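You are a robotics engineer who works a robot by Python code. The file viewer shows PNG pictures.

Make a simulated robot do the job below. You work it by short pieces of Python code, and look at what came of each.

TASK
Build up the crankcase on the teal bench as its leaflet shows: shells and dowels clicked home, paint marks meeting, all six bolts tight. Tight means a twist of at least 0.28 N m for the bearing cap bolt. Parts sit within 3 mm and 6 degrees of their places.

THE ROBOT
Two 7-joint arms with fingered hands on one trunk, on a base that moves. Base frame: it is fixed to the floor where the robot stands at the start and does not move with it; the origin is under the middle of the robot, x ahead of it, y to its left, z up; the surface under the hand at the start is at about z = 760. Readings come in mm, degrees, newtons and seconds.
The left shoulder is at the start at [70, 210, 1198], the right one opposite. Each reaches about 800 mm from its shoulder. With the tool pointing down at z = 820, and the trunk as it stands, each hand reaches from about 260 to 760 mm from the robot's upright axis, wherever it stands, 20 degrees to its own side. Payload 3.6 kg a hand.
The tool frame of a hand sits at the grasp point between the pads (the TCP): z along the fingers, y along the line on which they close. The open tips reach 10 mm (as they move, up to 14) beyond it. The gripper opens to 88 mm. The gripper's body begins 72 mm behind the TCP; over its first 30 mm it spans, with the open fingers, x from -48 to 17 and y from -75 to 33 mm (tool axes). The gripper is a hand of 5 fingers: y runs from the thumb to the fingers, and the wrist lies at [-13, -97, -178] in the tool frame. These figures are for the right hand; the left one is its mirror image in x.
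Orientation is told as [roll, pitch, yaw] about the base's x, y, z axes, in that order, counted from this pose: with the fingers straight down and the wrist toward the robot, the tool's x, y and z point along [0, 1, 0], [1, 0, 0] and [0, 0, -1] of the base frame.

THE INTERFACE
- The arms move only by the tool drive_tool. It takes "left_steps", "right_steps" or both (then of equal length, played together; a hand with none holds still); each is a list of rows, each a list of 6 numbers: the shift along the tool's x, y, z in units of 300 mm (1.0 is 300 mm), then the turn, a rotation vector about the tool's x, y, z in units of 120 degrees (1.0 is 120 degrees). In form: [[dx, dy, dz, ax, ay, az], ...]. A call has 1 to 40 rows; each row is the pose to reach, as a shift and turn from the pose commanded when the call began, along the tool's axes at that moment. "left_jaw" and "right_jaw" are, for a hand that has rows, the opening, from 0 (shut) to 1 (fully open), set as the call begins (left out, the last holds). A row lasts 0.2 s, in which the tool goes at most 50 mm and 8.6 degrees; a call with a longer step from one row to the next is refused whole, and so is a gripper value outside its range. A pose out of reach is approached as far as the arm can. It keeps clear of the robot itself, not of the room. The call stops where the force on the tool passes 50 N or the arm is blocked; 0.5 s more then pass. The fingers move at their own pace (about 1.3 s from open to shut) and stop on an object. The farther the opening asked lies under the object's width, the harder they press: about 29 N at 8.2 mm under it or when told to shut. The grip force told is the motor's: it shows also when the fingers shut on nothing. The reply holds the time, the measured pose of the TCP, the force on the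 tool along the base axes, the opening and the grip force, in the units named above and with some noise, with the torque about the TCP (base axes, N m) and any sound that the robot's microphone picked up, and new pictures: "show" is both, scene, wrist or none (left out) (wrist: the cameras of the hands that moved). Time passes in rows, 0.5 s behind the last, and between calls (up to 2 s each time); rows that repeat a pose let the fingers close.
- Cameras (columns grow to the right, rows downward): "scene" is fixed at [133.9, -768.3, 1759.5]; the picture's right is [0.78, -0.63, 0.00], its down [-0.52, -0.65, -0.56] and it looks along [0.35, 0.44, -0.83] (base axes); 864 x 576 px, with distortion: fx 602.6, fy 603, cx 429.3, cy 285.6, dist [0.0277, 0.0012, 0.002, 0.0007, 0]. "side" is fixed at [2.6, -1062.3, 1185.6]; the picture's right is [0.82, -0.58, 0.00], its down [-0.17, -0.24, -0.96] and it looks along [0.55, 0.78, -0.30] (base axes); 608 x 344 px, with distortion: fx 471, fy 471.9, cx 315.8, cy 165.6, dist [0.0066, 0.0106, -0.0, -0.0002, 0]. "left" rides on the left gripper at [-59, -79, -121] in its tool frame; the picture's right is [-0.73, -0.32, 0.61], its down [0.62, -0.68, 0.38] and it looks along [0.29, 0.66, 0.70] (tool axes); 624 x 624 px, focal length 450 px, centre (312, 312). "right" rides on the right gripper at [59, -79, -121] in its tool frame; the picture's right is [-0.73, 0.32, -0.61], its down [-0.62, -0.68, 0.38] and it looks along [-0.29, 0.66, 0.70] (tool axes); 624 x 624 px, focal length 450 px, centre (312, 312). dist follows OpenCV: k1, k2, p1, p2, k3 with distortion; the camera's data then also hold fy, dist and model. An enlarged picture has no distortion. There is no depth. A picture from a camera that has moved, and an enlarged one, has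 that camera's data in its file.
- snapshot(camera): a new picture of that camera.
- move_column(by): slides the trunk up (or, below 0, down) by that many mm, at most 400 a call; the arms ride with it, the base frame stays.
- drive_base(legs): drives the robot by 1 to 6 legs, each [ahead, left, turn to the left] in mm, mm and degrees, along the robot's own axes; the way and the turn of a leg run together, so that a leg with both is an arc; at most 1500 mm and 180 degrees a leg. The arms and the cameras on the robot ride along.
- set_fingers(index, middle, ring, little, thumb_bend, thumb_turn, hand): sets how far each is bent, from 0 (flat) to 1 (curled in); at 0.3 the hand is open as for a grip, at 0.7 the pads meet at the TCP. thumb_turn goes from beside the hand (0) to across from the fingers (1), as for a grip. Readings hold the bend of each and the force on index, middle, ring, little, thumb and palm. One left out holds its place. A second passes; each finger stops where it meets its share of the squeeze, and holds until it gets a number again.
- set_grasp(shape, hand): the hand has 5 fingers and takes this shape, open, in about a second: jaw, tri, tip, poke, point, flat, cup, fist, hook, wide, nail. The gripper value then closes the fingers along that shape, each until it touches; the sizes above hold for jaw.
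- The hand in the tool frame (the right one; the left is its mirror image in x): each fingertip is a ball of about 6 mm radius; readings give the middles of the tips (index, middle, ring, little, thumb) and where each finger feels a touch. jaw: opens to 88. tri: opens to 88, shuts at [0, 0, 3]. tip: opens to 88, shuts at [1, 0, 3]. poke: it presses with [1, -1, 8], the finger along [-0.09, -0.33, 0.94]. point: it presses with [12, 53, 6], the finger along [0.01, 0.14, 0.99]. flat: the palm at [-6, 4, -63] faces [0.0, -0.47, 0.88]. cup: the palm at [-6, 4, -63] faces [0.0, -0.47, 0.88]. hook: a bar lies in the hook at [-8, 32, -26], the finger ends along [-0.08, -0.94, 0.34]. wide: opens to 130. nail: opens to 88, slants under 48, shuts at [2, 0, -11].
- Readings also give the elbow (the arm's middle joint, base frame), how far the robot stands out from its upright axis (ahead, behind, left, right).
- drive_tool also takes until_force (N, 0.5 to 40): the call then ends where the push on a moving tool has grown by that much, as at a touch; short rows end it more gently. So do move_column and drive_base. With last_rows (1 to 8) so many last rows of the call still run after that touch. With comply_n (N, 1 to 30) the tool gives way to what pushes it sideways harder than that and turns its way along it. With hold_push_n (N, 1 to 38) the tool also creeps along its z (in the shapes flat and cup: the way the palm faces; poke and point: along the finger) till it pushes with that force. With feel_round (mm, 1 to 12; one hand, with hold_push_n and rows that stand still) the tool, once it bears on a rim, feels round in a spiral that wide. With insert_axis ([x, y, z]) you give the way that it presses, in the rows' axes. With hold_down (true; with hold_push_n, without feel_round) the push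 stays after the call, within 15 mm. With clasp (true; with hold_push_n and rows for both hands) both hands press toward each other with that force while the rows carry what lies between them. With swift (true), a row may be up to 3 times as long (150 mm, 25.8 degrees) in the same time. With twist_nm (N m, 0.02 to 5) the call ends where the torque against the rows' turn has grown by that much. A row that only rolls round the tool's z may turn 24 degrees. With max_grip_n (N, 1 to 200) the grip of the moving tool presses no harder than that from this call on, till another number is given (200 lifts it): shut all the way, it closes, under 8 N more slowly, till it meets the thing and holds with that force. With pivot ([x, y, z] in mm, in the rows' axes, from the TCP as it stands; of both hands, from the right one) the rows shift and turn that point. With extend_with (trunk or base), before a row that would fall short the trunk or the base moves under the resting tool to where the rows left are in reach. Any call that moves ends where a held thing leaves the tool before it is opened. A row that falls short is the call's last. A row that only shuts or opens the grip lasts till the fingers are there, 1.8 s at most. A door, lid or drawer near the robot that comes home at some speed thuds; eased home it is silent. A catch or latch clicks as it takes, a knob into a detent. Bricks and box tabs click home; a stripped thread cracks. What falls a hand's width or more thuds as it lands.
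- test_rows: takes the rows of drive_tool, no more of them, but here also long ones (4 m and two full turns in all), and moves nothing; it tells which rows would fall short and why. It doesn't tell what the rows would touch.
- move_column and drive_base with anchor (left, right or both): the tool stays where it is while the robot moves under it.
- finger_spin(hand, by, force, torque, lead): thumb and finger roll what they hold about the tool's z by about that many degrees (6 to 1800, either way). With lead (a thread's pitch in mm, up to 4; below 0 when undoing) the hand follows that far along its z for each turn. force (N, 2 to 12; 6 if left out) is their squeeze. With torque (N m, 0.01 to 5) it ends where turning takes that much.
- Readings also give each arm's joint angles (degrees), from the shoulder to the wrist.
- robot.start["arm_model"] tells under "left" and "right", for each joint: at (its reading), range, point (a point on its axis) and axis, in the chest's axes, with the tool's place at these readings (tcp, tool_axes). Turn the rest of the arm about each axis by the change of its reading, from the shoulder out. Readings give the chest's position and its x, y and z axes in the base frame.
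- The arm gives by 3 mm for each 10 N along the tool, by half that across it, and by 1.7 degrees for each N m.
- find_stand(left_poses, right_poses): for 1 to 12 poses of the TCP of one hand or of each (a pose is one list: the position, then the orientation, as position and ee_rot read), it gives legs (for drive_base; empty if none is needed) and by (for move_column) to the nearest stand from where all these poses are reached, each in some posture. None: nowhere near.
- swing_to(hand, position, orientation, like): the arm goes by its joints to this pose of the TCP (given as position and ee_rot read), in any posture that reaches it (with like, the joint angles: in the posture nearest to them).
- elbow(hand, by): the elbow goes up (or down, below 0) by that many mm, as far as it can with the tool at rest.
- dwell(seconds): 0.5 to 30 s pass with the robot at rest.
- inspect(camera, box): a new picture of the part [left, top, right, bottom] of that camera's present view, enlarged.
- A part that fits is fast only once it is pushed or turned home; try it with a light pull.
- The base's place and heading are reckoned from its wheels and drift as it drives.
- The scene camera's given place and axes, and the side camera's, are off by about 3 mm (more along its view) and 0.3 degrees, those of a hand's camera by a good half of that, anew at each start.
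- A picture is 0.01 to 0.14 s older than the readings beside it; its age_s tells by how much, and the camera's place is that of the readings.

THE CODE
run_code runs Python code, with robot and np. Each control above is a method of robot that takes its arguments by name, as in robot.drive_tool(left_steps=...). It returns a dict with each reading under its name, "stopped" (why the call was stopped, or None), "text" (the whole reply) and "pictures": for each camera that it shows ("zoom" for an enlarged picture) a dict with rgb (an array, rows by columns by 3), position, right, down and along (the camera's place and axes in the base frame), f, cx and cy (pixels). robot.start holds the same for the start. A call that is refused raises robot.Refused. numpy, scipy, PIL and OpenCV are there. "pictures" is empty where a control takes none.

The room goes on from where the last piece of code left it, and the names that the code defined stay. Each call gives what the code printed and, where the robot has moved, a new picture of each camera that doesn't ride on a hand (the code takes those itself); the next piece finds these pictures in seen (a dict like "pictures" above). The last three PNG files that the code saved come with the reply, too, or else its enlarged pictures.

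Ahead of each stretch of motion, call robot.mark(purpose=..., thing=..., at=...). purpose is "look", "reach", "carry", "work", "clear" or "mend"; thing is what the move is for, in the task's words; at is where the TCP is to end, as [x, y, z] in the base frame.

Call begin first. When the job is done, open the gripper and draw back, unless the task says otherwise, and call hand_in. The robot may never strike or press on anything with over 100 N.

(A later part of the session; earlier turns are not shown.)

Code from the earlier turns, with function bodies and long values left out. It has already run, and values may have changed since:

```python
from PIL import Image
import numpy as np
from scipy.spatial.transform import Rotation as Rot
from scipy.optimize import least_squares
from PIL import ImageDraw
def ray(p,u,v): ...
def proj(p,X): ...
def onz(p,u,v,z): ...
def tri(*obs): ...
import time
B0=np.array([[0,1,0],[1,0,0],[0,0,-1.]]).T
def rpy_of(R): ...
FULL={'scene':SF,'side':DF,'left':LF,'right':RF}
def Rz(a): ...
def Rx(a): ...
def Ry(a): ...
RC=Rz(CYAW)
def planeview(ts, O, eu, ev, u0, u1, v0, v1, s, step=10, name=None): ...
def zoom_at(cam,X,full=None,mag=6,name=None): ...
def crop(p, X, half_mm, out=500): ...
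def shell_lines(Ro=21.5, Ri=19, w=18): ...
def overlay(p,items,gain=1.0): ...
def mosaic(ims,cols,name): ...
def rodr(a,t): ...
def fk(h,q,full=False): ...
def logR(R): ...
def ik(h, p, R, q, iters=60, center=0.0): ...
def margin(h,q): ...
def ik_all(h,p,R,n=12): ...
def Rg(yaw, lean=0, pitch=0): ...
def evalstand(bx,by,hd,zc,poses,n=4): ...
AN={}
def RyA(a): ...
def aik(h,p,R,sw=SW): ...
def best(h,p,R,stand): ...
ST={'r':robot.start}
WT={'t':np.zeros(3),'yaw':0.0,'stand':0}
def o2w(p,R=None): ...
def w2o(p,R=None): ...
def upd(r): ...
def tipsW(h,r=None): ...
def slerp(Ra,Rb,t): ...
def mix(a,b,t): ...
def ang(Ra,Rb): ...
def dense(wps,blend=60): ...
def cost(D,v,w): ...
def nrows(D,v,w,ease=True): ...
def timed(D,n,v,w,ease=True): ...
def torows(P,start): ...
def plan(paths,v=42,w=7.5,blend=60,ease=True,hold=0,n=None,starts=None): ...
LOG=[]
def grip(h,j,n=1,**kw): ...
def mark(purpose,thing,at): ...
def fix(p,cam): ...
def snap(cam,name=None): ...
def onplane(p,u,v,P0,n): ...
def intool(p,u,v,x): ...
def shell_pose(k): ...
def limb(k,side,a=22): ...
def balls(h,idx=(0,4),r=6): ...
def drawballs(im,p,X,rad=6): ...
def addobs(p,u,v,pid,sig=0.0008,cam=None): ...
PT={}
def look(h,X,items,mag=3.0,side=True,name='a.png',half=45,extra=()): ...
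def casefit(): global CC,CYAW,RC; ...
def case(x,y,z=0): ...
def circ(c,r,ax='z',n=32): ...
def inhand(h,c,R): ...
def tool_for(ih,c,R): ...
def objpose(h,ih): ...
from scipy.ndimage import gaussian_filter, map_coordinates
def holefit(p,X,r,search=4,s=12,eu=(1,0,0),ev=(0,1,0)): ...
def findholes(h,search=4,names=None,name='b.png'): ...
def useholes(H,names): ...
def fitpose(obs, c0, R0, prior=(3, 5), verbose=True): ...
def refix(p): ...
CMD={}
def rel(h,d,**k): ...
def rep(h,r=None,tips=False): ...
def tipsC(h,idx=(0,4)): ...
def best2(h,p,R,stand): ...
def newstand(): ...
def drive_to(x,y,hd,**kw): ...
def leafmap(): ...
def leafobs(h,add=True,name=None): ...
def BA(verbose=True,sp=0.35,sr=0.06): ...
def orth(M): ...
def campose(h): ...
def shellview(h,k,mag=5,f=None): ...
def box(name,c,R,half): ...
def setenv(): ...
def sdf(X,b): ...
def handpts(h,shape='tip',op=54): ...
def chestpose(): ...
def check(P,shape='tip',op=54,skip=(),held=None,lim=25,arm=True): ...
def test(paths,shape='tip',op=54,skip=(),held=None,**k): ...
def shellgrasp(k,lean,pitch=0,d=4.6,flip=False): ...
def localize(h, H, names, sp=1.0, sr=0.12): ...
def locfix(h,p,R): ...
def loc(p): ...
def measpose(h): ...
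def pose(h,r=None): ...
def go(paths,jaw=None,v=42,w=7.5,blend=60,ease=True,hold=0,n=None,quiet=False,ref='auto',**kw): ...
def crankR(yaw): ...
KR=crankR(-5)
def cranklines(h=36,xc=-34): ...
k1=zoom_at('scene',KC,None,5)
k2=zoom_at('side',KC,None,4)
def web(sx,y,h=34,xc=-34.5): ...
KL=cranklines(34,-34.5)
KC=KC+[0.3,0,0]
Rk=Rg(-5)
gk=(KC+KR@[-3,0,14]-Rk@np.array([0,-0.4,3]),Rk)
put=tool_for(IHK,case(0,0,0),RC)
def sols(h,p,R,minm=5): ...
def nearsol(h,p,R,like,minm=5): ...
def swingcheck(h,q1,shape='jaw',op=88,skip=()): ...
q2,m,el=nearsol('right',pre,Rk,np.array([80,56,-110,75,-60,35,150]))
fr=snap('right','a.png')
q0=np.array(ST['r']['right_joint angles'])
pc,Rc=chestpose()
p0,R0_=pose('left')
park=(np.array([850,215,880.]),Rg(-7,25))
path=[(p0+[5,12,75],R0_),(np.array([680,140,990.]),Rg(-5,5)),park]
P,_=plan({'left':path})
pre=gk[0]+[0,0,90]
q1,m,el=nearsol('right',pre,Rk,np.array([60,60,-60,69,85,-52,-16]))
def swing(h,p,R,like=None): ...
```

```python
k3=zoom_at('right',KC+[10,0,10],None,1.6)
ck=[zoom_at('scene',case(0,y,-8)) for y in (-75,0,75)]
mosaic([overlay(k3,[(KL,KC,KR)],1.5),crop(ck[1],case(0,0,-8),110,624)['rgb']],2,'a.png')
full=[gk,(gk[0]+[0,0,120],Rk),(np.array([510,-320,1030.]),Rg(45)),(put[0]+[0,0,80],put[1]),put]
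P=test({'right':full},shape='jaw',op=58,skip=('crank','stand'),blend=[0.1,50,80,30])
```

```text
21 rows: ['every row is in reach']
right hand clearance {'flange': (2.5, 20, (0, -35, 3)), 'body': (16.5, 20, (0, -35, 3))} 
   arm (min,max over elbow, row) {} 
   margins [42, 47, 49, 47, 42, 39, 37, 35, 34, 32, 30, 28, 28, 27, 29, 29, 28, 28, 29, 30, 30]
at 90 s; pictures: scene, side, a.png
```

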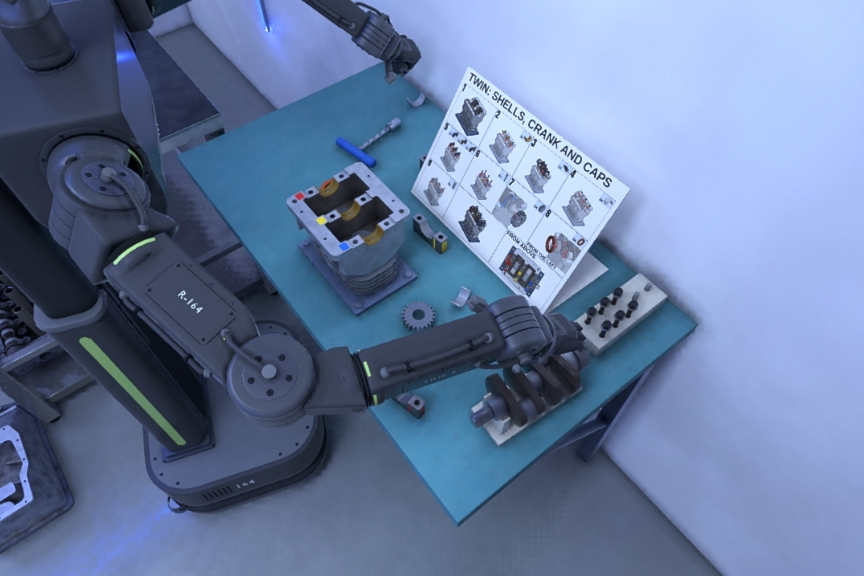

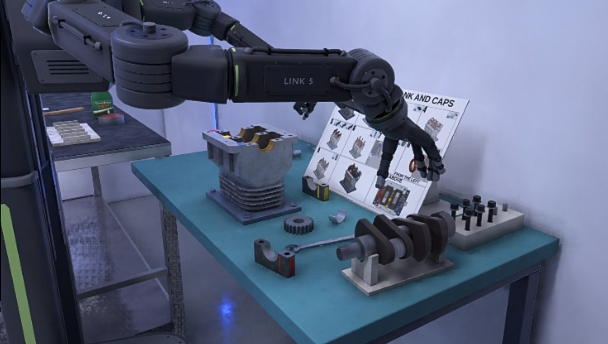

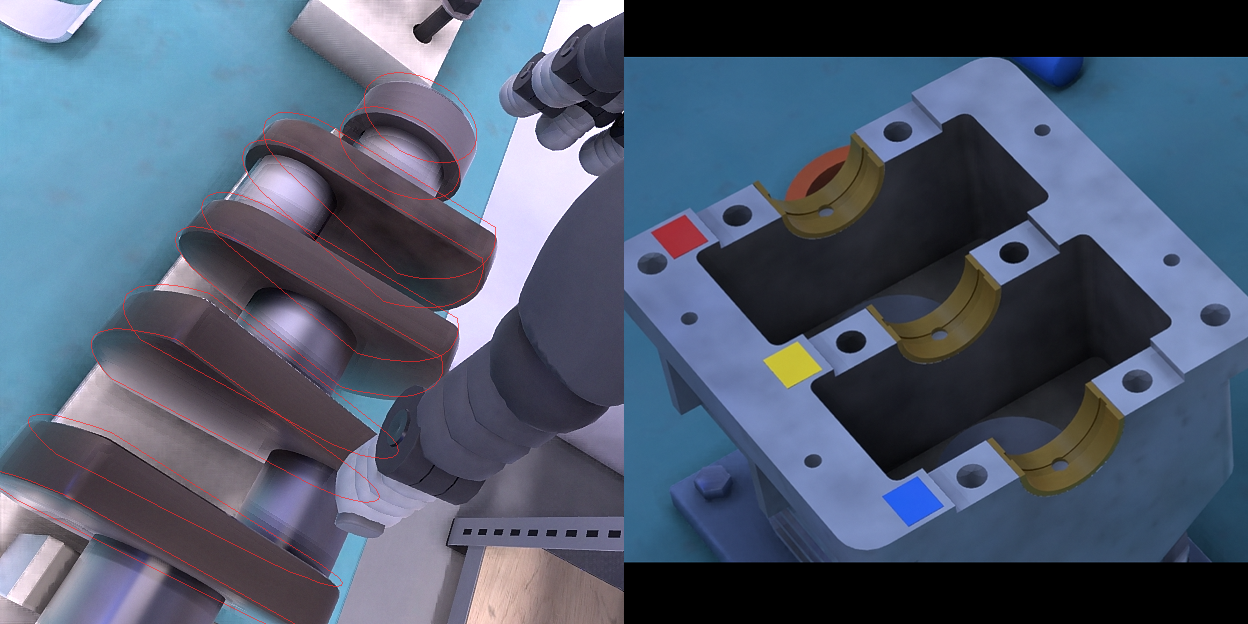

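```python
from scipy.spatial import ConvexHull
def convex(P): return np.unique(np.round(ConvexHull(np.array(P,float)).equations,5),axis=0)
def visible(X,cam,solids):
    D=cam-X; L=np.linalg.norm(D,axis=1); D=D/L[:,None]; vis=np.ones(len(X),bool)
    for E in solids:
        a=X@E[:,:3].T+E[:,3]+0.25; b=D@E[:,:3].T
        with np.errstate(divide='ignore',invalid='ignore'):
            t=-a/b; t0=np.where(b<-1e-9,t,-np.inf).max(1); t1=np.where(b>1e-9,t,np.inf).min(1)
        par=((np.abs(b)<=1e-9)&(a>0)).any(1); vis&=~((np.maximum(t0,0)<np.minimum(t1,L))&~par)
    return vis
def resample(lines,step):
    X=[];T=[]
    for l in lines:
        s=np.r_[0,np.cumsum(np.linalg.norm(np.diff(l,axis=0),axis=1))]
        for u in np.arange(step/2,s[-1],step):
            i=min(np.searchsorted(s,u)-1,len(l)-2); d=l[i+1]-l[i]; X.append(l[i]+d*(u-s[i])/(s[i+1]-s[i])); T.append(d/np.linalg.norm(d))
    return np.array(X),np.array(T)
def handocc(X,cam,hs):
    vis=np.ones(len(X),bool)
    for h in hs:
        r=ST['r']; p,R=pose(h); sh=r[h+'_shape']; tp=np.array(r[h+'_fingertips']); op=tp[0,1]-tp[4,1]-13
        S=handpts(h,sh if sh in('tip','poke','tri','jaw','wide') else 'tip',max(op,0))[:-1]; S=np.vstack([S,(S[1:]+S[:-1])[np.linalg.norm(S[1:,:3]-S[:-1,:3],axis=1)<20]/2]); C=p+S[:,:3]@R.T
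        D=cam-X; L=np.linalg.norm(D,axis=1); D=D/L[:,None]; W=C[None]-X[:,None]; t=np.clip((W*D[:,None]).sum(2),0,L[:,None]); d=np.linalg.norm(W-t[...,None]*D[:,None],axis=2)
        near=np.linalg.norm(C-cam,axis=1)<S[:,3]+12
        vis&=~((d<S[:,3]+0.5)&~near).any(1)
    return vis
def edgefit(pics,lines,solids,c0,R0,prior=(3,3),win=(3,2,1.2,0.8,0.6),step=1.5,hands=(),extra=(),name='a.png',gain=1.5,show=True):
    X,T=resample(lines,step); x=np.zeros(6); G=[]
    pv=np.r_[np.ones(3)*prior[0],np.ones(3)*prior[1]] if len(prior)==2 else np.array(prior,float)
    for p in pics:
        I=gaussian_filter(np.log(p['rgb'].astype(float)+18),(1.1,1.1,0)); G.append(I)
    def PR(x): return c0+x[:3],Rot.from_rotvec(np.radians(x[3:])).as_matrix()@R0
    for wmm in win:
        c,R=PR(x); M=[]
        for p,I in zip(pics,G):
            cam=np.array(p['position']); W=c+X@R.T; v=visible(X,R.T@(cam-c),solids)&handocc(W,cam,hands)
            for ec,eR,es in extra: v&=visible((W-ec)@eR,eR.T@(cam-ec),es)
            uv=proj(p,W); t2=proj(p,W+0.5*T@R.T)-uv; ln=np.linalg.norm(t2,axis=1); n=np.c_[-t2[:,1],t2[:,0]]/ln[:,None]; k=p['f']/((W-cam)@p['along'])
            Hh,Ww=I.shape[:2]; v&=(uv[:,0]>4)&(uv[:,1]>4)&(uv[:,0]<Ww-4)&(uv[:,1]<Hh-4)&(ln>0.12*k)
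            idx=np.where(v)[0]; o=np.linspace(-1,1,41)*wmm; q=uv[idx,None]+n[idx,None]*(o[None,:]*k[idx,None])[...,None]; tt=t2[idx]/ln[idx,None]
            g=0
            for ch in range(3):
                dd=0
                for s_ in(-2,0,2):
                    a=q+n[idx,None]+s_*tt[:,None]; b=q-n[idx,None]+s_*tt[:,None]
                    dd=dd+map_coordinates(I[...,ch],[a[...,1],a[...,0]],order=1,mode='nearest')-map_coordinates(I[...,ch],[b[...,1],b[...,0]],order=1,mode='nearest')
                g=g+(dd/3)**2
            g=np.sqrt(g); pk=np.zeros_like(g,bool); pk[:,1:-1]=(g[:,1:-1]>=g[:,:-2])&(g[:,1:-1]>=g[:,2:])
            sc=np.sqrt(g)*pk*np.exp(-0.5*(o/(0.8*wmm))**2); j=sc.argmax(1); gm=g[np.arange(len(j)),j]; ok=(gm>0.035)&(sc.max(1)>0)
            M.append((p,idx[ok],q[np.arange(len(j)),j][ok],n[idx][ok],k[idx][ok],np.minimum(1,gm[ok]/0.15)))
        def f(x):
            c,R=PR(x); return np.concatenate([((proj(p,c+X[i]@R.T)-q)*n).sum(1)/k*np.sqrt(w)/0.5 for p,i,q,n,k,w in M if len(i)]+[x/pv])
        x=least_squares(f,x,loss='cauchy',f_scale=wmm*0.7).x
    c,R=PR(x); r=f(x)[:-6]*0.5
    print('edgefit',c,Rot.from_matrix(R).as_euler('xyz',degrees=True),'d',x,'n',[len(m[1]) for m in M],'med',np.median(np.abs(r)).round(2))
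    if show:
        ims=[]
        for p,i,q,n,k,w in M:
            im=Image.fromarray(np.clip(p['rgb']*float(gain),0,255).astype(np.uint8)); d=ImageDraw.Draw(im); cam=np.array(p['position'])
            v=visible(X,R.T@(cam-c),solids)
            for u,v_ in proj(p,c+X[v]@R.T): d.ellipse([u-0.9,v_-0.9,u+0.9,v_+0.9],fill=(255,30,30))
            ims.append(im)
        if name: mosaic(ims,len(ims),name)
        else: return c,R,ims
    return c,R
def cyl(c,r,y0,y1): return convex(np.vstack([circ([c[0],y0,c[1]],r,'y',24),circ([c[0],y1,c[1]],r,'y',24)]))
KS=[cyl((0,0),12,-125.5,-89),cyl((0,0),19,-89,-63.5),cyl((0,0),19,-11.5,11.5),cyl((0,0),19,63.5,87),cyl((0,0),26,87,108),cyl((28,0),16,-49.5,-25.5),cyl((-28,0),16,25.5,49.5)]
for s_,a,b in((1,-63.5,-49.5),(1,-25.5,-11.5),(-1,11.5,25.5),(-1,49.5,63.5)): KS.append(convex(np.vstack([web(s_,a),web(s_,b)])))
KL2=KL+[circ([0,y,0],19,'y') for y in(-63.5,-11.5,11.5,63.5,87)]+[circ([28,y,0],16,'y') for y in(-49.5,-25.5)]+[circ([-28,y,0],16,'y') for y in(49.5,25.5)]
k1=refix(k1);k2=refix(k2)
Ka=edgefit([k1,k2],KL2,KS,KC,KR,name='a.png')
Kb=edgefit([k3],KL2,KS,*Ka,hands=('right',),name='b.png',prior=(1.5,0.3))
```

```text
edgefit [ 554.31 -534.89  824.91] [  0.04  -0.08 -95.41] d [-0.81 -0.55 -0.39 -0.08 -0.04 -0.41] n [1008, 887] med 0.16
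edgefit [ 554.32 -535.46  823.81] [  0.33   2.28 -95.18] d [ 0.01 -0.57 -1.11  2.31 -0.51  0.23] n [825] med 0.2
at 90 s; pictures: a.png, b.png
```

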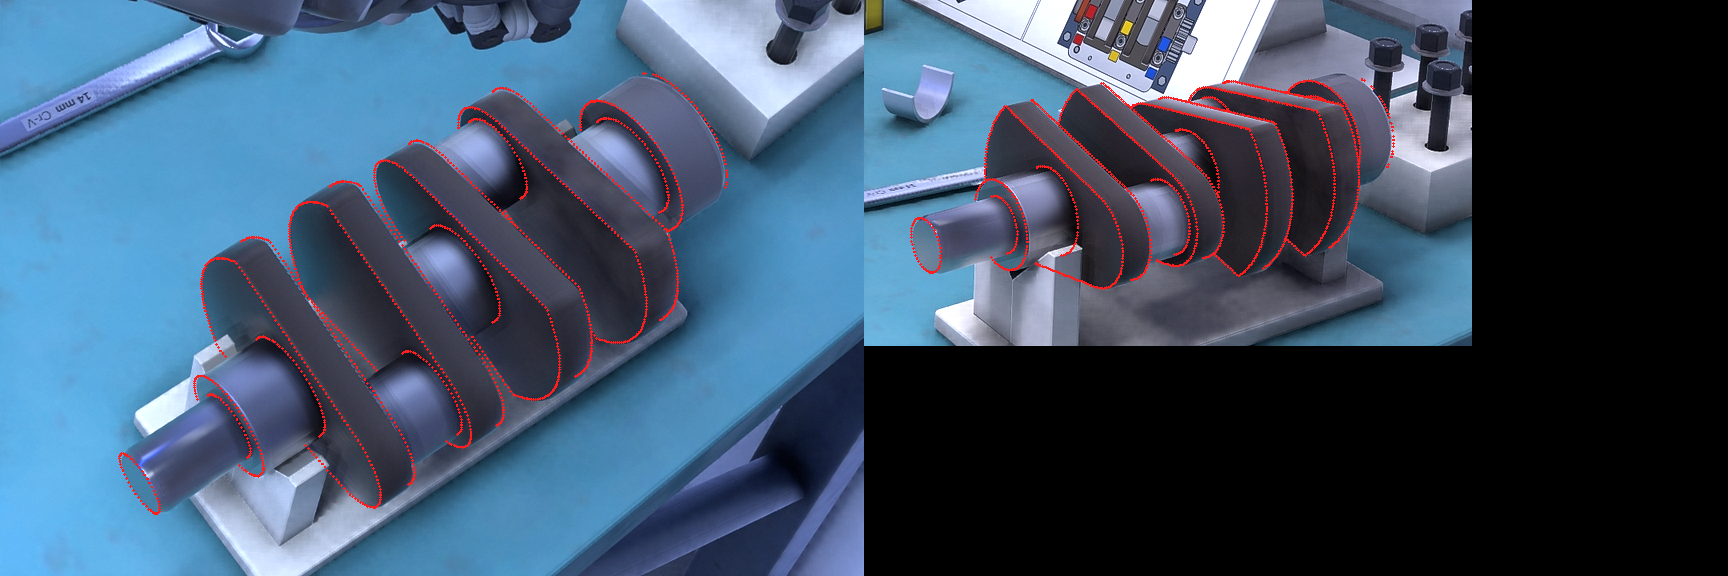

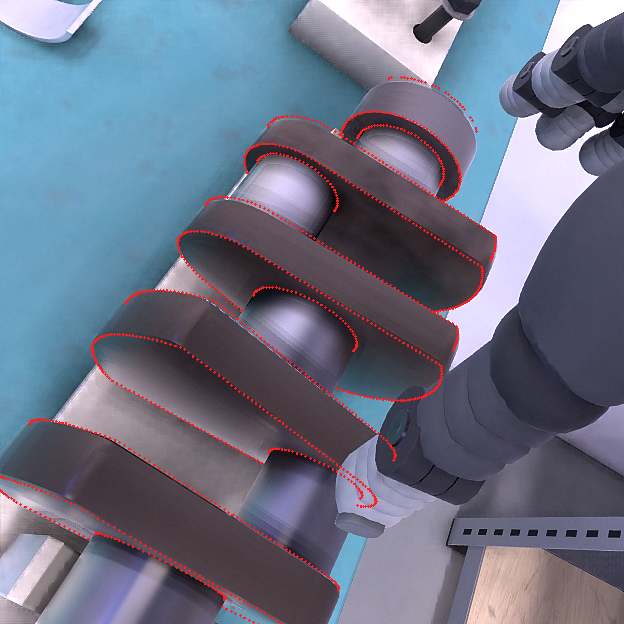

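```python
def crankmodel(t=13.0,rp=20.0,Rw=48.6,h=33.6,xc=-34.5,fl=107):
    def web(sx,y):
        a0=np.arctan2(h,xc); tt=np.linspace(a0,2*np.pi-a0,14); A=np.c_[Rw*np.cos(tt),Rw*np.sin(tt)]
        tt=np.radians(np.linspace(-78,78,12)); B=np.c_[28+rp*np.cos(tt),rp*np.sin(tt)]; Q=np.vstack([A,B,A[:1]]); return np.c_[sx*Q[:,0],np.full(len(Q),y),Q[:,1]]
    a,b,c_,d=18.5-t/2,18.5+t/2,56.5-t/2,56.5+t/2
    L=[circ([0,-125,0],11.2,'y'),circ([0,-89,0],12,'y'),circ([0,-89,0],19,'y'),circ([0,87,0],26,'y'),circ([0,fl,0],25.3,'y')]
    S=[cyl((0,0),12,-125,-89),cyl((0,0),19,-89,-d),cyl((0,0),19,-a,a),cyl((0,0),19,d,87),cyl((0,0),26,87,fl),cyl((28,0),16,-c_,-b),cyl((-28,0),16,b,c_)]
    for s_,y0,y1 in((1,-d,-c_),(1,-b,-a),(-1,a,b),(-1,c_,d)): L+=[web(s_,y0),web(s_,y1)]; S.append(convex(np.vstack([web(s_,y0),web(s_,y1)])))
    L+=[circ([0,y,0],19,'y') for y in(-d,-a,a,d,87)]+[circ([28,y,0],16,'y') for y in(-c_,-b)]+[circ([-28,y,0],16,'y') for y in(b,c_)]
    return L,S
for t_ in(12,13,14):
    L_,S_=crankmodel(t_); edgefit([k1,k2,k3],L_,S_,*Ka,hands=(),show=False,win=(1.5,1,0.6))
KL2,KS=crankmodel(13); KC,KR=edgefit([k1,k2,k3],KL2,KS,*Ka,show=False,win=(1.5,1,0.6)); KR=crankR(-5.35)
Rk=Rg(-5.35); gk=(KC+KR@[-3,0,14]-Rk@np.array([0,-0.2,3]),Rk)
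go({'right':[(gk[0]+[0,0,45],Rk),gk]},jaw={'right':58/88},v=16,max_grip_n=200,until_force=8); rep('right',tips=True)
print((tipsW('right')-KC)@KR)
V=look('right',KC+[0,0,20],[(KL2,KC,KR)],mag=1.8,half=70,side=('side',))
```

```text
edgefit [ 553.17 -535.57  825.86] [ -0.14   0.61 -95.04] d [-1.13 -0.68  0.94  0.7   0.12  0.38] n [871, 748, 699] med 0.23
edgefit [ 553.69 -534.95  825.61] [ -0.03  -0.04 -95.35] d [-0.62 -0.06  0.69  0.04  0.07  0.06] n [1089, 863, 902] med 0.17
edgefit [ 554.06 -535.08  825.52] [  0.05   0.22 -95.33] d [-0.25 -0.19  0.6   0.3  -0.03  0.08] n [1070, 897, 775] med 0.23
edgefit [ 553.69 -534.95  825.61] [ -0.03  -0.04 -95.35] d [-0.62 -0.06  0.69  0.04  0.07  0.06] n [1089, 863, 902] med 0.17
t=94.1 right p=[ 553.12 -533.11  842.9 ] rpy=[ 0.03 -0.03 -5.47] F=[-3.   0.8  1.8] T=[-0.04 -0.14 -0.05] w=57.5 g=0.1 ff=[0.0, 3.9, 0.1, 0.0, 0.0, 0.0] q=[50.6, 56.3, -58.9, 59.0, 88.0, -41.7, -23.6] cz=1207.6
   err [-1.05 -1.13  0.29] 0.13 meas-cmd [-1.05 -1.12  0.29] 0.13 rows 8
t=94.1 right p=[ 553.12 -533.11  842.9 ] rpy=[ 0.03 -0.03 -5.47] F=[-3.   0.8  1.8] T=[-0.04 -0.14 -0.05] w=57.5 g=0.1 ff=[0.0, 3.9, 0.1, 0.0, 0.0, 0.0] q=[50.6, 56.3, -58.9, 59.0, 88.0, -41.7, -23.6] cz=1207.6
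  tips [[4.9, 35.4, 3.8], [-8.9, 32.5, 3.8], [-23.1, 35.3, 0.5], [-35.2, 37.1, -11.5], [-0.6, -34.6, 3.0]] bend [0.44, 0.45, 0.44, 0.44, 0.43, 0.99]
[[ -6.61  34.67  13.51]
 [  7.19  31.75  13.5 ]
 [ 21.39  34.51  16.79]
 [ 33.5   36.28  28.79]
 [ -1.25 -35.34  14.27]]
at 94 s; pictures: scene, side, a.png
```

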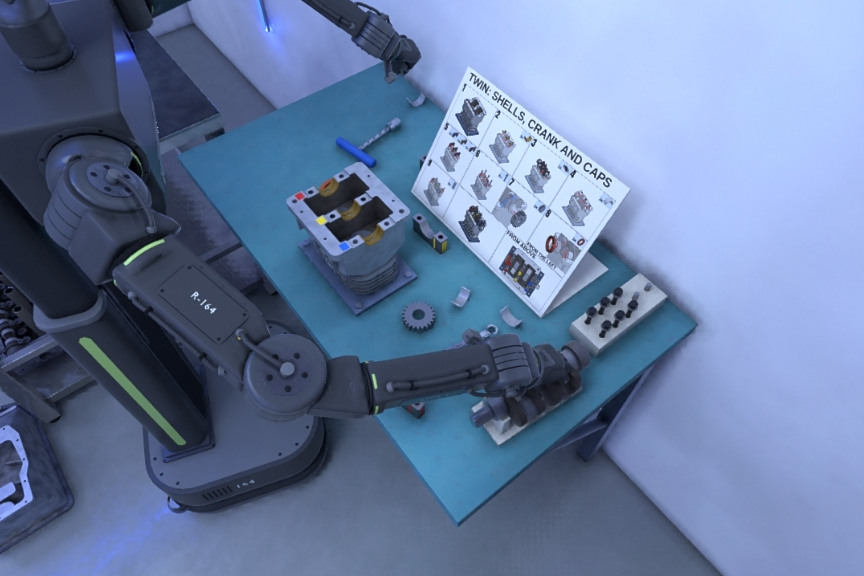

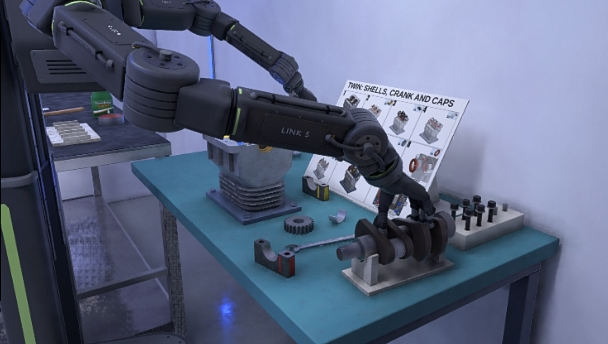

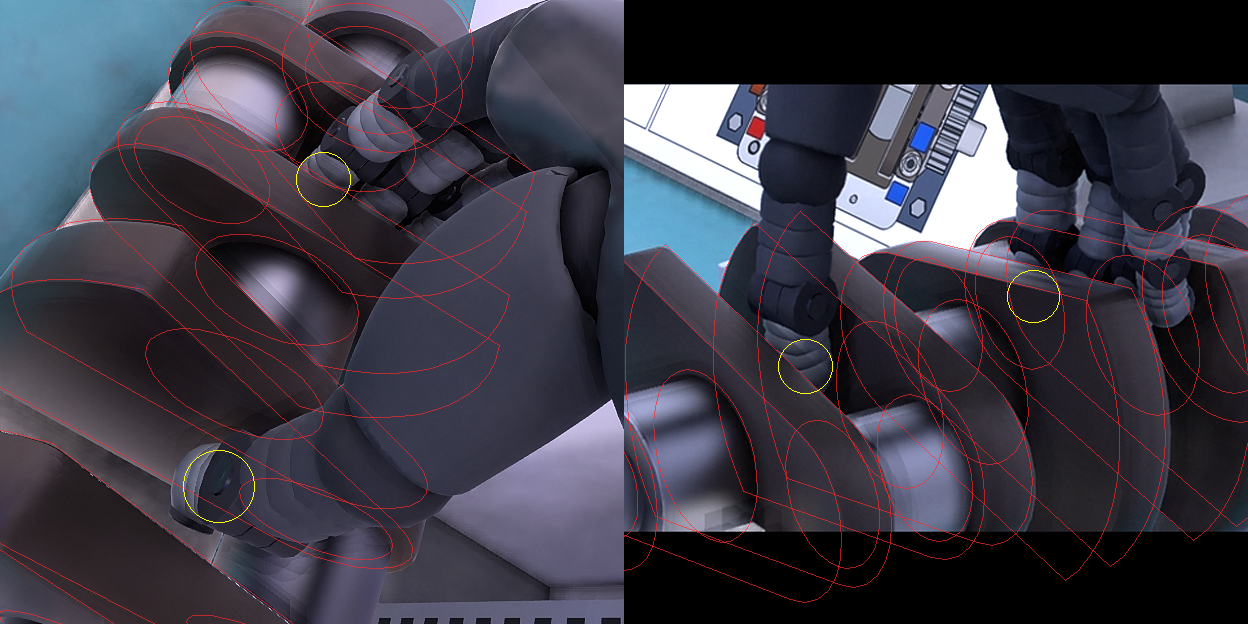

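```python
grip('right',0.0,max_grip_n=200); print((tipsW('right')-KC)@KR)
IHK=inhand('right',KC,KR)
mark('carry','crankshaft',put[0])
rel('right',[0,0,22],v=6); rep('right',tips=True)
c,R=objpose('right',IHK)
k2=zoom_at('side',c,None,4); k1=zoom_at('scene',c,None,5); k3=zoom_at('right',c+[0,0,15],None,1.3)
Kh=edgefit([k2,k3],KL2,KS,c,R,hands=('right',),name='a.png',win=(4,3,2,1.2,0.7))
```

```text
t=95.3 right p=[ 553.58 -531.81  843.06] rpy=[-0.    0.09 -5.25] F=[ 2.  -0.3  0.3] T=[0.01 0.   0.25] w=43.0 g=29.1 ff=[11.4, 7.2, 3.4, 3.1, 23.4, 0.1] q=[50.7, 56.2, -58.9, 58.8, 88.1, -41.9, -23.9] cz=1204.8
  tips [[4.2, 26.0, 3.0], [-9.4, 26.8, 2.9], [-23.1, 27.1, -0.2], [-36.2, 25.9, -10.8], [-0.2, -31.2, 3.1]] bend [0.51, 0.51, 0.51, 0.54, 0.49, 1.0]
[[ -7.36  25.59  14.41]
 [  6.24  26.41  14.51]
 [ 19.94  26.74  17.61]
 [ 33.04  25.58  28.21]
 [ -2.86 -31.6   14.4 ]]
t=97.4 right p=[ 553.57 -533.4   870.41] rpy=[ 0.14  0.09 -5.32] F=[-0.1 -0.2 -0.3] T=[ 0.01  0.01 -0.04] w=6.1 g=0.0 ff=[0.1, 0.0, 0.1, 0.0, 0.0, 0.1] q=[52.5, 58.5, -58.4, 62.5, 86.5, -44.7, -20.7] cz=1205.9
   >> stopped in row 6 (right hand): the held thing left the tool; the commanded pose is now the measured one
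   err [-0.01 -1.59  5.35] 0.16 meas-cmd [-0.57 -1.42  5.8 ] 0.17 rows 6
t=97.4 right p=[ 553.57 -533.4   870.41] rpy=[ 0.14  0.09 -5.32] F=[-0.1 -0.2 -0.3] T=[ 0.01  0.01 -0.04] w=6.1 g=0.0 ff=[0.1, 0.0, 0.1, 0.0, 0.0, 0.1] q=[52.5, 58.5, -58.4, 62.5, 86.5, -44.7, -20.7] cz=1205.9
  tips [[5.2, 10.1, 2.4], [-10.3, 8.9, 2.6], [-23.5, 15.0, 0.2], [-36.2, 14.2, -10.8], [0.1, -7.0, 2.4]] bend [0.67, 0.68, 0.62, 0.64, 0.68, 1.0]
   >> stopped in row 6 (right hand): the held thing left the tool; the commanded pose is now the measured one
edgefit [ 553.96 -535.31  852.76] [  0.5   -0.62 -95.57] d [ 0.28  1.19 -0.19 -0.8  -0.43 -0.14] n [323, 257] med 0.21
at 97 s; pictures: scene, side, a.png
```

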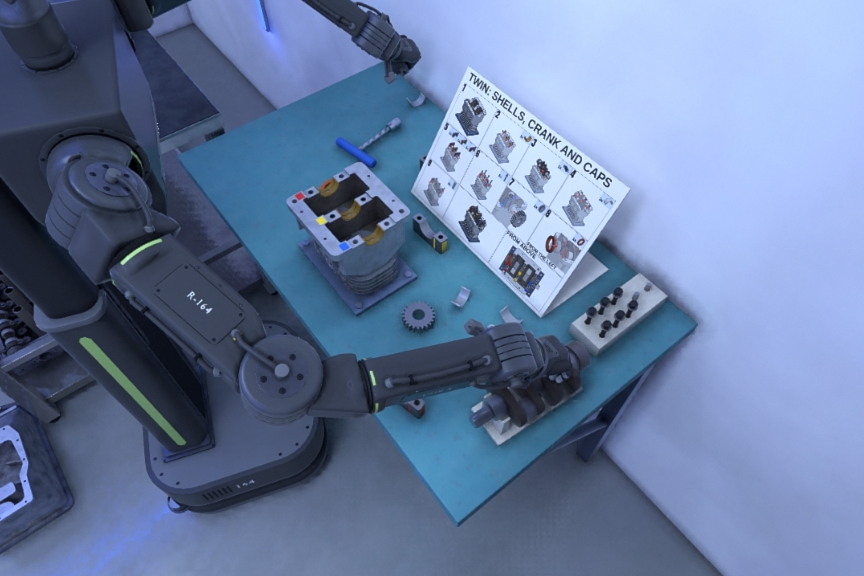

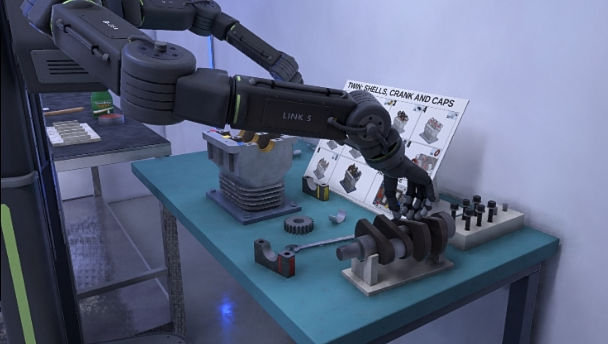

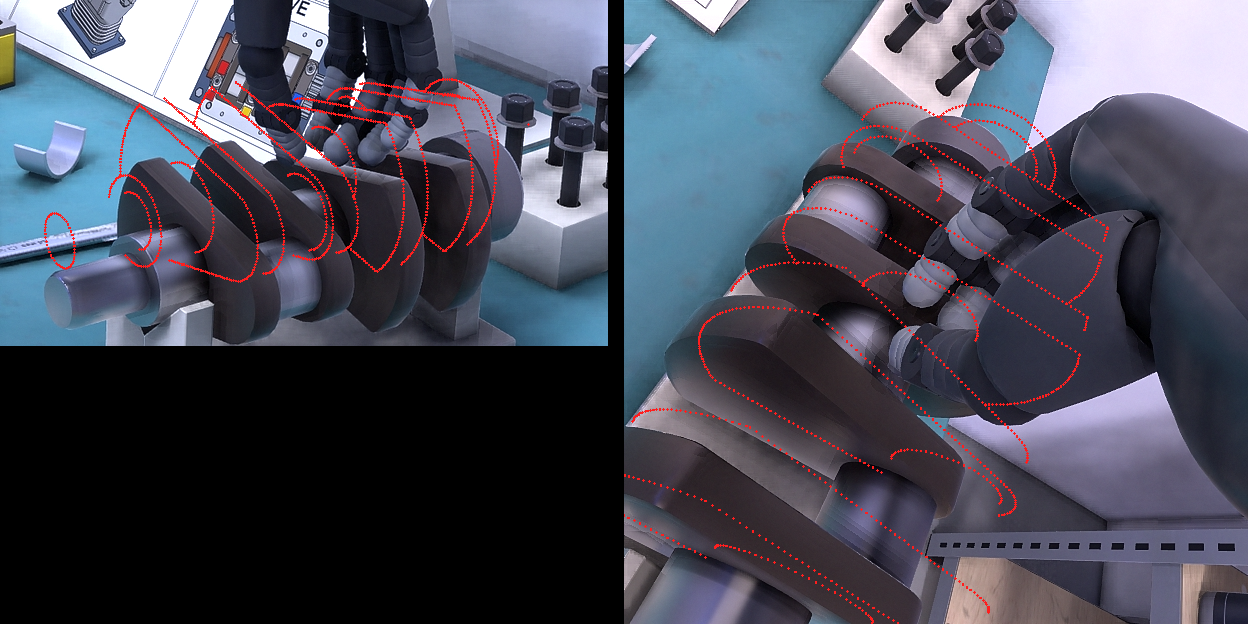

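```python
print(LOG[-1][-600:])
k2=zoom_at('side',KC,None,4); k1=zoom_at('scene',KC,None,5); k3=zoom_at('right',KC+[0,0,15],None,1.3)
Kh=edgefit([k2,k3],KL2,KS,KC,KR,hands=('right',),name='a.png',win=(4,3,2,1.2,0.7))
print('stand corners',PT.get('st1'),tri((FULL['scene'],498,445),(FULL['side'],367,294)))
def endgrips(lr,pr,ll,pl):
    # tool poses in the crank frame; p = turn about the crank's axis
    out={}
    for h,y,dep,lean,ph in(('right',-107,9,lr,pr),('left',99.5,14,ll,pl)):
        Q=Ry(-ph); R=Q@B0@Ry(lean); out[h]=(np.array([0,y,0])+Q@[0,0,-dep]-R@[0,0,3],R)
    return out
def twoposes(G,c,R): return {h:(c+R@G[h][0],R@G[h][1]) for h in G}
keyp=[(KC,KR),(KC+[0,0,150],KR),(np.array([540,-330,1010.]),Rz(-50)),(case(0,0,70),RC),(case(0,0,0),RC)]
res=[];t=time.time()
for lr,pr,ll,pl in[(0,0,0,0),(20,0,-20,0),(20,-20,-20,0),(20,20,-20,0),(20,0,-20,20),(20,0,-20,-20)]:
  G=endgrips(lr,pr,ll,pl); TP=[twoposes(G,*k) for k in keyp]
  for bx in(40,90,140):
    for by in(-350,-280,-210,-140,-70):
      for hd in(-65,-55,-45,-35,-25):
        for zc in(1150,1250):
            ms=np.array([[best2(h,*tp[h],(bx,by,hd,zc))[0] for tp in TP] for h in('right','left')]); res.append((ms.min(),ms[:,:2].min(),(lr,pr,ll,pl),(bx,by,hd,zc),ms))
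print(time.time()-t)
for key in(0,1):
    res.sort(key=lambda r:-r[key])
    for r in res[:7]: print(r[2],r[3],r[4].astype(int).tolist())
    print()
```

```text
8.9, 2.6], [-23.5, 15.0, 0.2], [-36.2, 14.2, -10.8], [0.1, -7.0, 2.4]]
right_joint angles: [52.5, 58.5, -58.4, 62.5, 86.5, -44.7, -20.7]
right_elbow: [190.1, -412.8, 1110.1]
right joints allow a turn about the tool's z of: [120.0, -30.0]
trunk travel left (down, up): [-742.0, 198.0]
robot x, y, heading: [141.1, 99.2, -20.3]
stands out: [670.0, 267.0, 464.0, 545.0]
chest position: [144.3, 93.9, 1205.9]
chest axes: [[0.9381, -0.3463, -0.0029], [0.3463, 0.9381, 0.0004], [0.0026, -0.0014, 1.0]]
stopped in row 6 (right hand): the held thing left the tool; the commanded pose is now the measured one
edgefit [ 553.82 -534.35  825.24] [ -0.02  -0.2  -95.42] d [ 0.13  0.61 -0.37 -0.2   0.04 -0.07] n [795, 687] med 0.18
stand corners None (array([ 455.6 , -564.16,  763.36]), [0.34, 0.34])
4.716402530670166
(20, 0, -20, -20) (140, -280, -35, 1150) [[6, 14, 10, 7, 7], [22, 15, 20, 5, 6]]
(20, 0, -20, 0) (90, -280, -35, 1150) [[7, 12, 17, 6, 6], [23, 20, 22, 4, 6]]
(20, -20, -20, 0) (140, -280, -35, 1250) [[11, 15, 16, 6, 8], [32, 32, 14, 4, 11]]
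(20, 0, -20, -20) (140, -210, -55, 1250) [[6, 9, 14, 6, 9], [28, 23, 13, 3, 9]]
(20, -20, -20, 0) (140, -350, -25, 1250) [[8, 11, 14, 3, 4], [29, 30, 20, 14, 20]]
(20, -20, -20, 0) (140, -350, -25, 1150) [[11, 7, 14, 3, 3], [32, 26, 17, 10, 12]]
(20, -20, -20, 0) (90, -280, -35, 1150) [[15, 20, 26, 2, 3], [23, 20, 22, 4, 6]]

(20, -20, -20, 0) (140, -70, -65, 1150) [[26, 26, 28, 6, 6], [33, 26, 6, -22, -18]]
(20, -20, -20, 0) (140, -140, -65, 1150) [[22, 23, 24, -1, -1], [36, 30, 2, -8, -6]]
(20, -20, -20, 0) (140, -140, -65, 1250) [[22, 22, 23, 0, 0], [40, 34, 5, -4, -11]]
(20, -20, -20, 0) (140, -140, -55, 1150) [[21, 22, 32, 9, 9], [36, 27, 5, -15, -13]]
(20, -20, -20, 0) (140, -210, -55, 1150) [[20, 23, 25, -1, -1], [36, 31, 3, -2, 0]]
(20, -20, -20, 0) (90, -210, -55, 1150) [[19, 21, 20, -7, -7], [32, 25, 14, 0, 3]]
(20, -20, -20, 0) (90, -210, -55, 1250) [[19, 19, 19, -7, -6], [19, 30, 17, 5, 12]]
at 97 s; pictures: a.png
```

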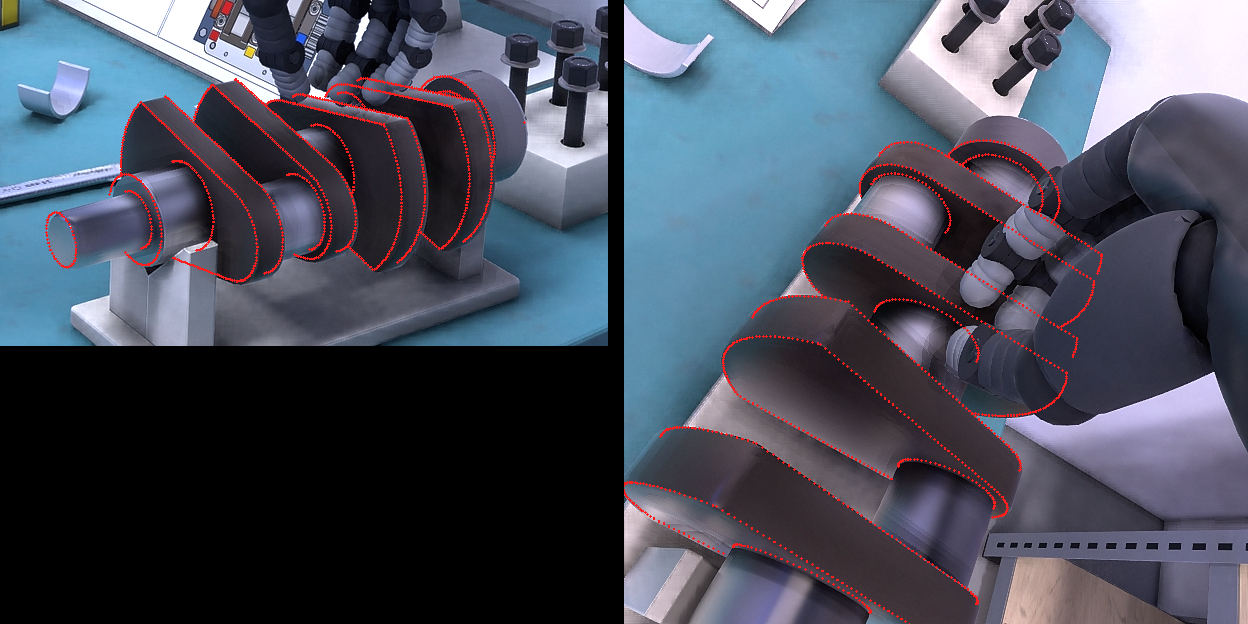

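```python
KC=(KC+Kh[0])/2
def track(h,rows,q0,stand,step=20):
    # continuous path of postures with the best worst-case margin (dynamic programming)
    bx,by,hd,zc=stand; Rh=Rz(hd); Qp=np.array([q0],float); Vp=np.array([99.]); hist=[]
    for p,R in rows:
        r=aik(h,Rh.T@(p-[bx,by,zc]),Rh.T@R)
        if r is None: return -99,None
        Q,mg,El,d=r; ok=((El[:,1]*AN[h]['sg']>150)|(El[:,0]>230))&(El[:,2]+zc>880); m=np.where(ok[None],mg,-30).ravel(); Q=Q.reshape(-1,7); k=m>-4
        if not k.any(): return -50,None
        Q=Q[k];m=m[k]; D=np.abs(Q[:,None]-Qp[None]).max(2); Vv=np.where(D<step,Vp[None]-D*0.01,-999); j=Vv.argmax(1); Vp=np.minimum(Vv.max(1),m); hist.append((Q,j)); Qp=Q
    i=Vp.argmax(); v=Vp[i]; out=[]
    for Q,j in hist[::-1]: out.append(Q[i]); i=j[i]
    return v,np.array(out[::-1])
res=[]
B=(10,-92,-1)
for par in[(20,-15,-18,0),(20,-20,-18,0),(20,-10,-18,0),(20,-20,-18,-10),(30,-15,-18,0)]:
  G=endgrips(*par)
  for zc in(1150,1205):
    mb=min(best2(h,*twoposes(G,case(0,0,z),RC)[h],B+(zc,))[0] for h in G for z in(0,80))
    for bx in(80,110,140):
      for by in(-160,-110,-60,0):
        for hd in(-70,-62,-55,-48):
            ms=np.array([[best2(h,*twoposes(G,KC+[0,0,z],KR)[h],(bx,by,hd,zc))[0] for z in(0,120)] for h in('right','left')]); res.append((min(ms.min(),mb),ms.min(),mb,par,(bx,by,hd,zc),ms))
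res.sort(key=lambda r:-r[0]-0.1*r[1])
for r in res[:12]: print(round(r[2]),r[3],r[4],r[5].astype(int).tolist())
for r in [r for r in res if r[4][3]==1205][:6]: print(round(r[2]),r[3],r[4],r[5].astype(int).tolist())
```

```text
24 (20, -20, -18, -10) (140, -110, -62, 1205) [[26, 24], [29, 27]]
24 (20, -20, -18, -10) (140, -110, -62, 1150) [[24, 25], [29, 24]]
24 (20, -20, -18, -10) (140, -160, -62, 1150) [[23, 24], [34, 26]]
24 (20, -20, -18, -10) (140, -160, -62, 1205) [[22, 23], [34, 30]]
24 (20, -20, -18, -10) (110, -160, -55, 1150) [[22, 23], [27, 22]]
24 (20, -20, -18, -10) (140, -160, -55, 1150) [[21, 22], [31, 26]]
24 (20, -20, -18, -10) (140, -60, -70, 1150) [[21, 22], [28, 22]]
24 (20, -20, -18, -10) (140, -160, -55, 1205) [[21, 22], [32, 28]]
24 (20, -20, -18, -10) (140, -110, -55, 1150) [[23, 23], [22, 21]]
24 (20, -20, -18, -10) (110, -110, -62, 1150) [[23, 23], [23, 20]]
24 (20, -20, -18, -10) (110, -160, -62, 1150) [[20, 21], [29, 24]]
24 (20, -20, -18, -10) (110, -160, -62, 1205) [[20, 20], [32, 27]]
24 (20, -20, -18, -10) (140, -110, -62, 1205) [[26, 24], [29, 27]]
24 (20, -20, -18, -10) (140, -160, -62, 1205) [[22, 23], [34, 30]]
24 (20, -20, -18, -10) (140, -160, -55, 1205) [[21, 22], [32, 28]]
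24 (20, -20, -18, -10) (110, -160, -62, 1205) [[20, 20], [32, 27]]
24 (20, -20, -18, -10) (140, -110, -70, 1205) [[19, 20], [34, 30]]
18 (30, -15, -18, 0) (140, -60, -70, 1205) [[25, 25], [31, 33]]
at 97 s; pictures: none, as the robot has not moved
```

```python
def standnow():
    bx,by,bh=ST['r']['robot x, y, heading']; b=o2w([bx,by,0]); return (b[0],b[1],bh+WT['yaw'])
def restand(pr,S,T):
    # a pose as seen from stand S, put at stand T
    Q=Rz(T[2]-S[2]); return np.array([T[0],T[1],0])+Q@(np.array(pr[0])-[S[0],S[1],0]),Q@pr[1]
def sweep(pr,S,T,n=12):
    th=np.radians(T[2]-S[2]); d=Rz(S[2]).T@np.array([T[0]-S[0],T[1]-S[1],0]); out=[]
    M=lambda t: np.array([[np.sin(t),-(1-np.cos(t))],[1-np.cos(t),np.sin(t)]])/t if abs(t)>1e-6 else np.eye(2)
    l=np.linalg.solve(M(th),d[:2])
    for u in np.linspace(0,1,n):
        e=Rz(S[2])@np.r_[M(th*u)@l*u,0]; out.append(restand(pr,S,(S[0]+e[0],S[1]+e[1],S[2]+np.degrees(th*u))))
    return out
A_=standnow(); P_=(140,-120,-62); B_=(10,-92,-1); print(A_)
G=endgrips(20,-15,-18,-8); GP=twoposes(G,KC,KR)
back=Rz(P_[2])@[-70,0,0]
trav={h:restand((GP[h][0]+back+[0,0,200],GP[h][1]),P_,A_) for h in GP}
for h in trav: print(h,trav[h][0],rpy_of(trav[h][1]))
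pr,Rr=pose('right'); pl,Rl=pose('left')
paths={'right':[(pr+[0,0,110],Rr),trav['right']],'left':[(pl+[-40,0,90],Rl),trav['left']]}
P,_=plan(paths); check(P,'jaw',88,skip=('crank',),lim=60)
print('sweep'); check({h:sweep(trav[h],A_,P_) for h in trav},'jaw',88,arm=False,lim=80)
seq={h:paths[h]+[restand((GP[h][0]+[0,0,70],GP[h][1]),P_,A_),restand(GP[h],P_,A_),restand((GP[h][0]+[0,0,120],GP[h][1]),P_,A_),
   restand(twoposes(G,case(0,0,85),RC)[h],B_,A_),restand(twoposes(G,case(0,0,0),RC)[h],B_,A_)] for h in GP}
rows={h+'_steps':torows(seq[h],pose(h)) for h in seq}
print(robot.test_rows(**rows)['text'])
for h in seq:
    D=dense([pose(h)]+seq[h],0.1); n=nrows(D,25,4); v,Q=track(h,timed(D,n,25,4),ST['r'][h+'_joint angles'],A_+(1205,)); print(h,v); 
    if Q is not None: print(Q[::6].round())
```

```text
(np.float64(140.21313385767212), np.float64(98.7370847417585), np.float64(-19.930490506092138))
right [ 571.83   28.72 1019.45] [ 20.    15.   -53.28]
left [ 738.95  153.31 1014.38] [-18.     8.   -53.28]
right hand clearance {'flange': (53.6, 12, (-23, 50, 3))} 
   arm (min,max over elbow, row) {} 
   margins [46, 42, 39, 38, 36, 33, 32, 28, 26, 25, 22, 21, 20, 21, 21, 23, 23, 23]
left hand clearance {'wall': (44.4, 0, (36, 50, -14))} 
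   arm (min,max over elbow, row) {} 
   margins [21, 19, 17, 17, 19, 20, 23, 23, 26, 26, 28, 29, 29, 29, 29, 29, 29, 29]
sweep
right hand clearance {'flange': (56.6, 2, (-23, 50, 3)), 'body': (70.7, 3, (-23, 50, 3))} 
   arm (min,max over elbow, row) {} 
   margins []
left hand clearance {'leaflet': (17.4, 3, (36, 50, -14))} 
   arm (min,max over elbow, row) {} 
   margins []
every row is in reach
left fingertips at the last pose, as now bent (base frame): [[628.0, 30.0, 915.0], [637.0, 51.0, 953.0], [640.0, 66.0, 955.0], [643.0, 76.0, 958.0], [633.0, 38.0, 952.0]]
right fingertips at the last pose, as now bent (base frame): [[567.0, -160.0, 918.0], [559.0, -172.0, 913.0], [561.0, -186.0, 910.0], [557.0, -202.0, 916.0], [549.0, -158.0, 921.0]]
right 17.44219825311756
[[  65.   60.  -78.   60.   99.  -40.  -23.]
 [  96.   67. -107.   79.   96.  -43.    0.]
 [ 102.   65. -111.  107.   70.  -51.   56.]
 [ 112.   47. -120.  120.   63.  -59.  103.]
 [ 121.   17. -124.  119.   73.  -59.  141.]
 [ 113.    1. -124.  105.   73.  -58.  153.]
 [  88.   -0. -127.   86.   56.  -56.  149.]
 [ 102.   11. -117.  101.   66.  -63.  139.]
 [ 107.   41. -116.  116.   72.  -52.   97.]
 [ 104.   43. -126.  114.   65.  -39.   92.]]
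left 11.295675940930032
[[  93.   39. -124.   77.   49.  -60.   67.]
 [ 109.   49. -126.   96.   59.  -63.   60.]
 [ 105.   57. -114.   96.   80.  -54.   31.]
 [  97.   60. -102.   89.  108.  -56.    0.]
 [  76.   46.  -89.   63.  112.  -55.  -19.]
 [  63.   38.  -68.   51.   99.  -61.  -25.]
 [  60.   49.  -58.   89.   79.  -65.   18.]
 [  74.   52.  -79.  121.   58.  -69.   79.]]
at 97 s; pictures: scene, side
```

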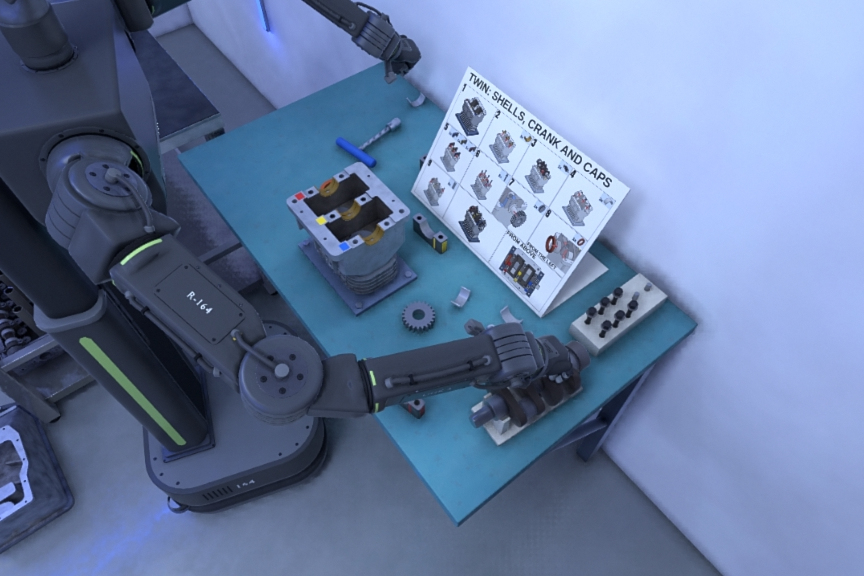

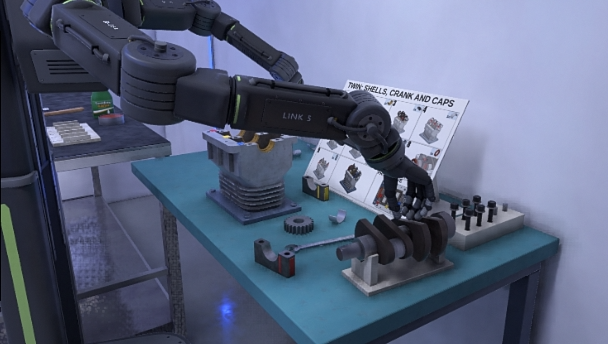

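```python
back=Rz(P_[2])@[-100,0,0]
trav={h:restand((GP[h][0]+back+[0,0,225],GP[h][1]),P_,A_) for h in GP}
paths={'right':[(pr+[0,0,110],Rr),trav['right']],'left':[(pl+[-40,0,90],Rl),trav['left']]}
check({h:sweep(trav[h],A_,P_) for h in trav},'jaw',88,arm=False,lim=80)
P,rows=plan(paths); t_=robot.test_rows(**rows)['text']; print(t_.split('\n')[0]); assert t_.startswith('every')
mark('mend','crankshaft',GP['right'][0])
upd(robot.set_grasp(shape='jaw',hand='left'))
go(paths,jaw={'right':46/88,'left':74/88})
drive_to(*P_)
fl=snap('left'); fr=snap('right'); mosaic([fl['rgb'],fr['rgb']],2,'a.png')
```

```text
right hand clearance {} 
   arm (min,max over elbow, row) {} 
   margins []
left hand clearance {'leaflet': (52.3, 3, (36, 50, -14))} 
   arm (min,max over elbow, row) {} 
   margins []
every row is in reach
t=103.2 right p=[ 543.64   39.19 1044.4 ] rpy=[ 19.93  14.81 -53.15] F=[0.1 0.2 0.6] T=[ 0.    0.02 -0.01] w=45.5 g=0.0 ff=[0.0, 0.0, 0.0, 0.1, 0.0, 0.0] q=[118.8, 5.7, -109.4, 118.4, 80.3, -72.2, 156.5] cz=1208.1
   err [ 0.01  0.25 -0.05] 0.25 meas-cmd [ 0.02  0.33 -0.07] 0.33 rows 18
t=103.2 left p=[ 710.79  163.38 1039.23] rpy=[-17.99   7.93 -53.32] F=[-0.5 -0.4  0.6] T=[0.01 0.01 0.03] w=75.7 g=0.1 ff=[0.0, 0.0, 0.0, 0.1, 0.1, 0.0] q=[104.7, 65.1, -107.2, 97.2, 114.2, -56.9, -1.8] cz=1208.1
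   err [ 0.04 -0.16 -0.15] 0.08 meas-cmd [ 0.05 -0.21 -0.2 ] 0.1 rows 18
leg [ 146.5  -169.23] -42.06950949390786
base [134.3, -124.2, -63.3] [138.8, -126.4, 1207.4] None
t=106.0 left p=[ 599.51 -461.93 1039.1 ] rpy=[-18.     7.98 -96.27] F=[-0.1  0.1 -0.3] T=[0.   0.01 0.  ] w=75.7 g=0.1 ff=[0.0, 0.1, 0.1, 0.0, 0.0, 0.1] q=[104.7, 65.1, -107.2, 97.2, 114.2, -56.9, -1.7] cz=1207.4
t=106.0 right p=[ 392.59 -439.9  1043.46] rpy=[ 19.88  14.83 -96.04] F=[0.1 0.  0.4] T=[-0.02 -0.01  0.03] w=45.5 g=0.0 ff=[0.1, 0.0, 0.1, 0.1, 0.0, 0.0] q=[118.7, 5.8, -109.4, 118.4, 80.2, -72.1, 156.4] cz=1207.4
at 106 s; pictures: scene, side, a.png
```

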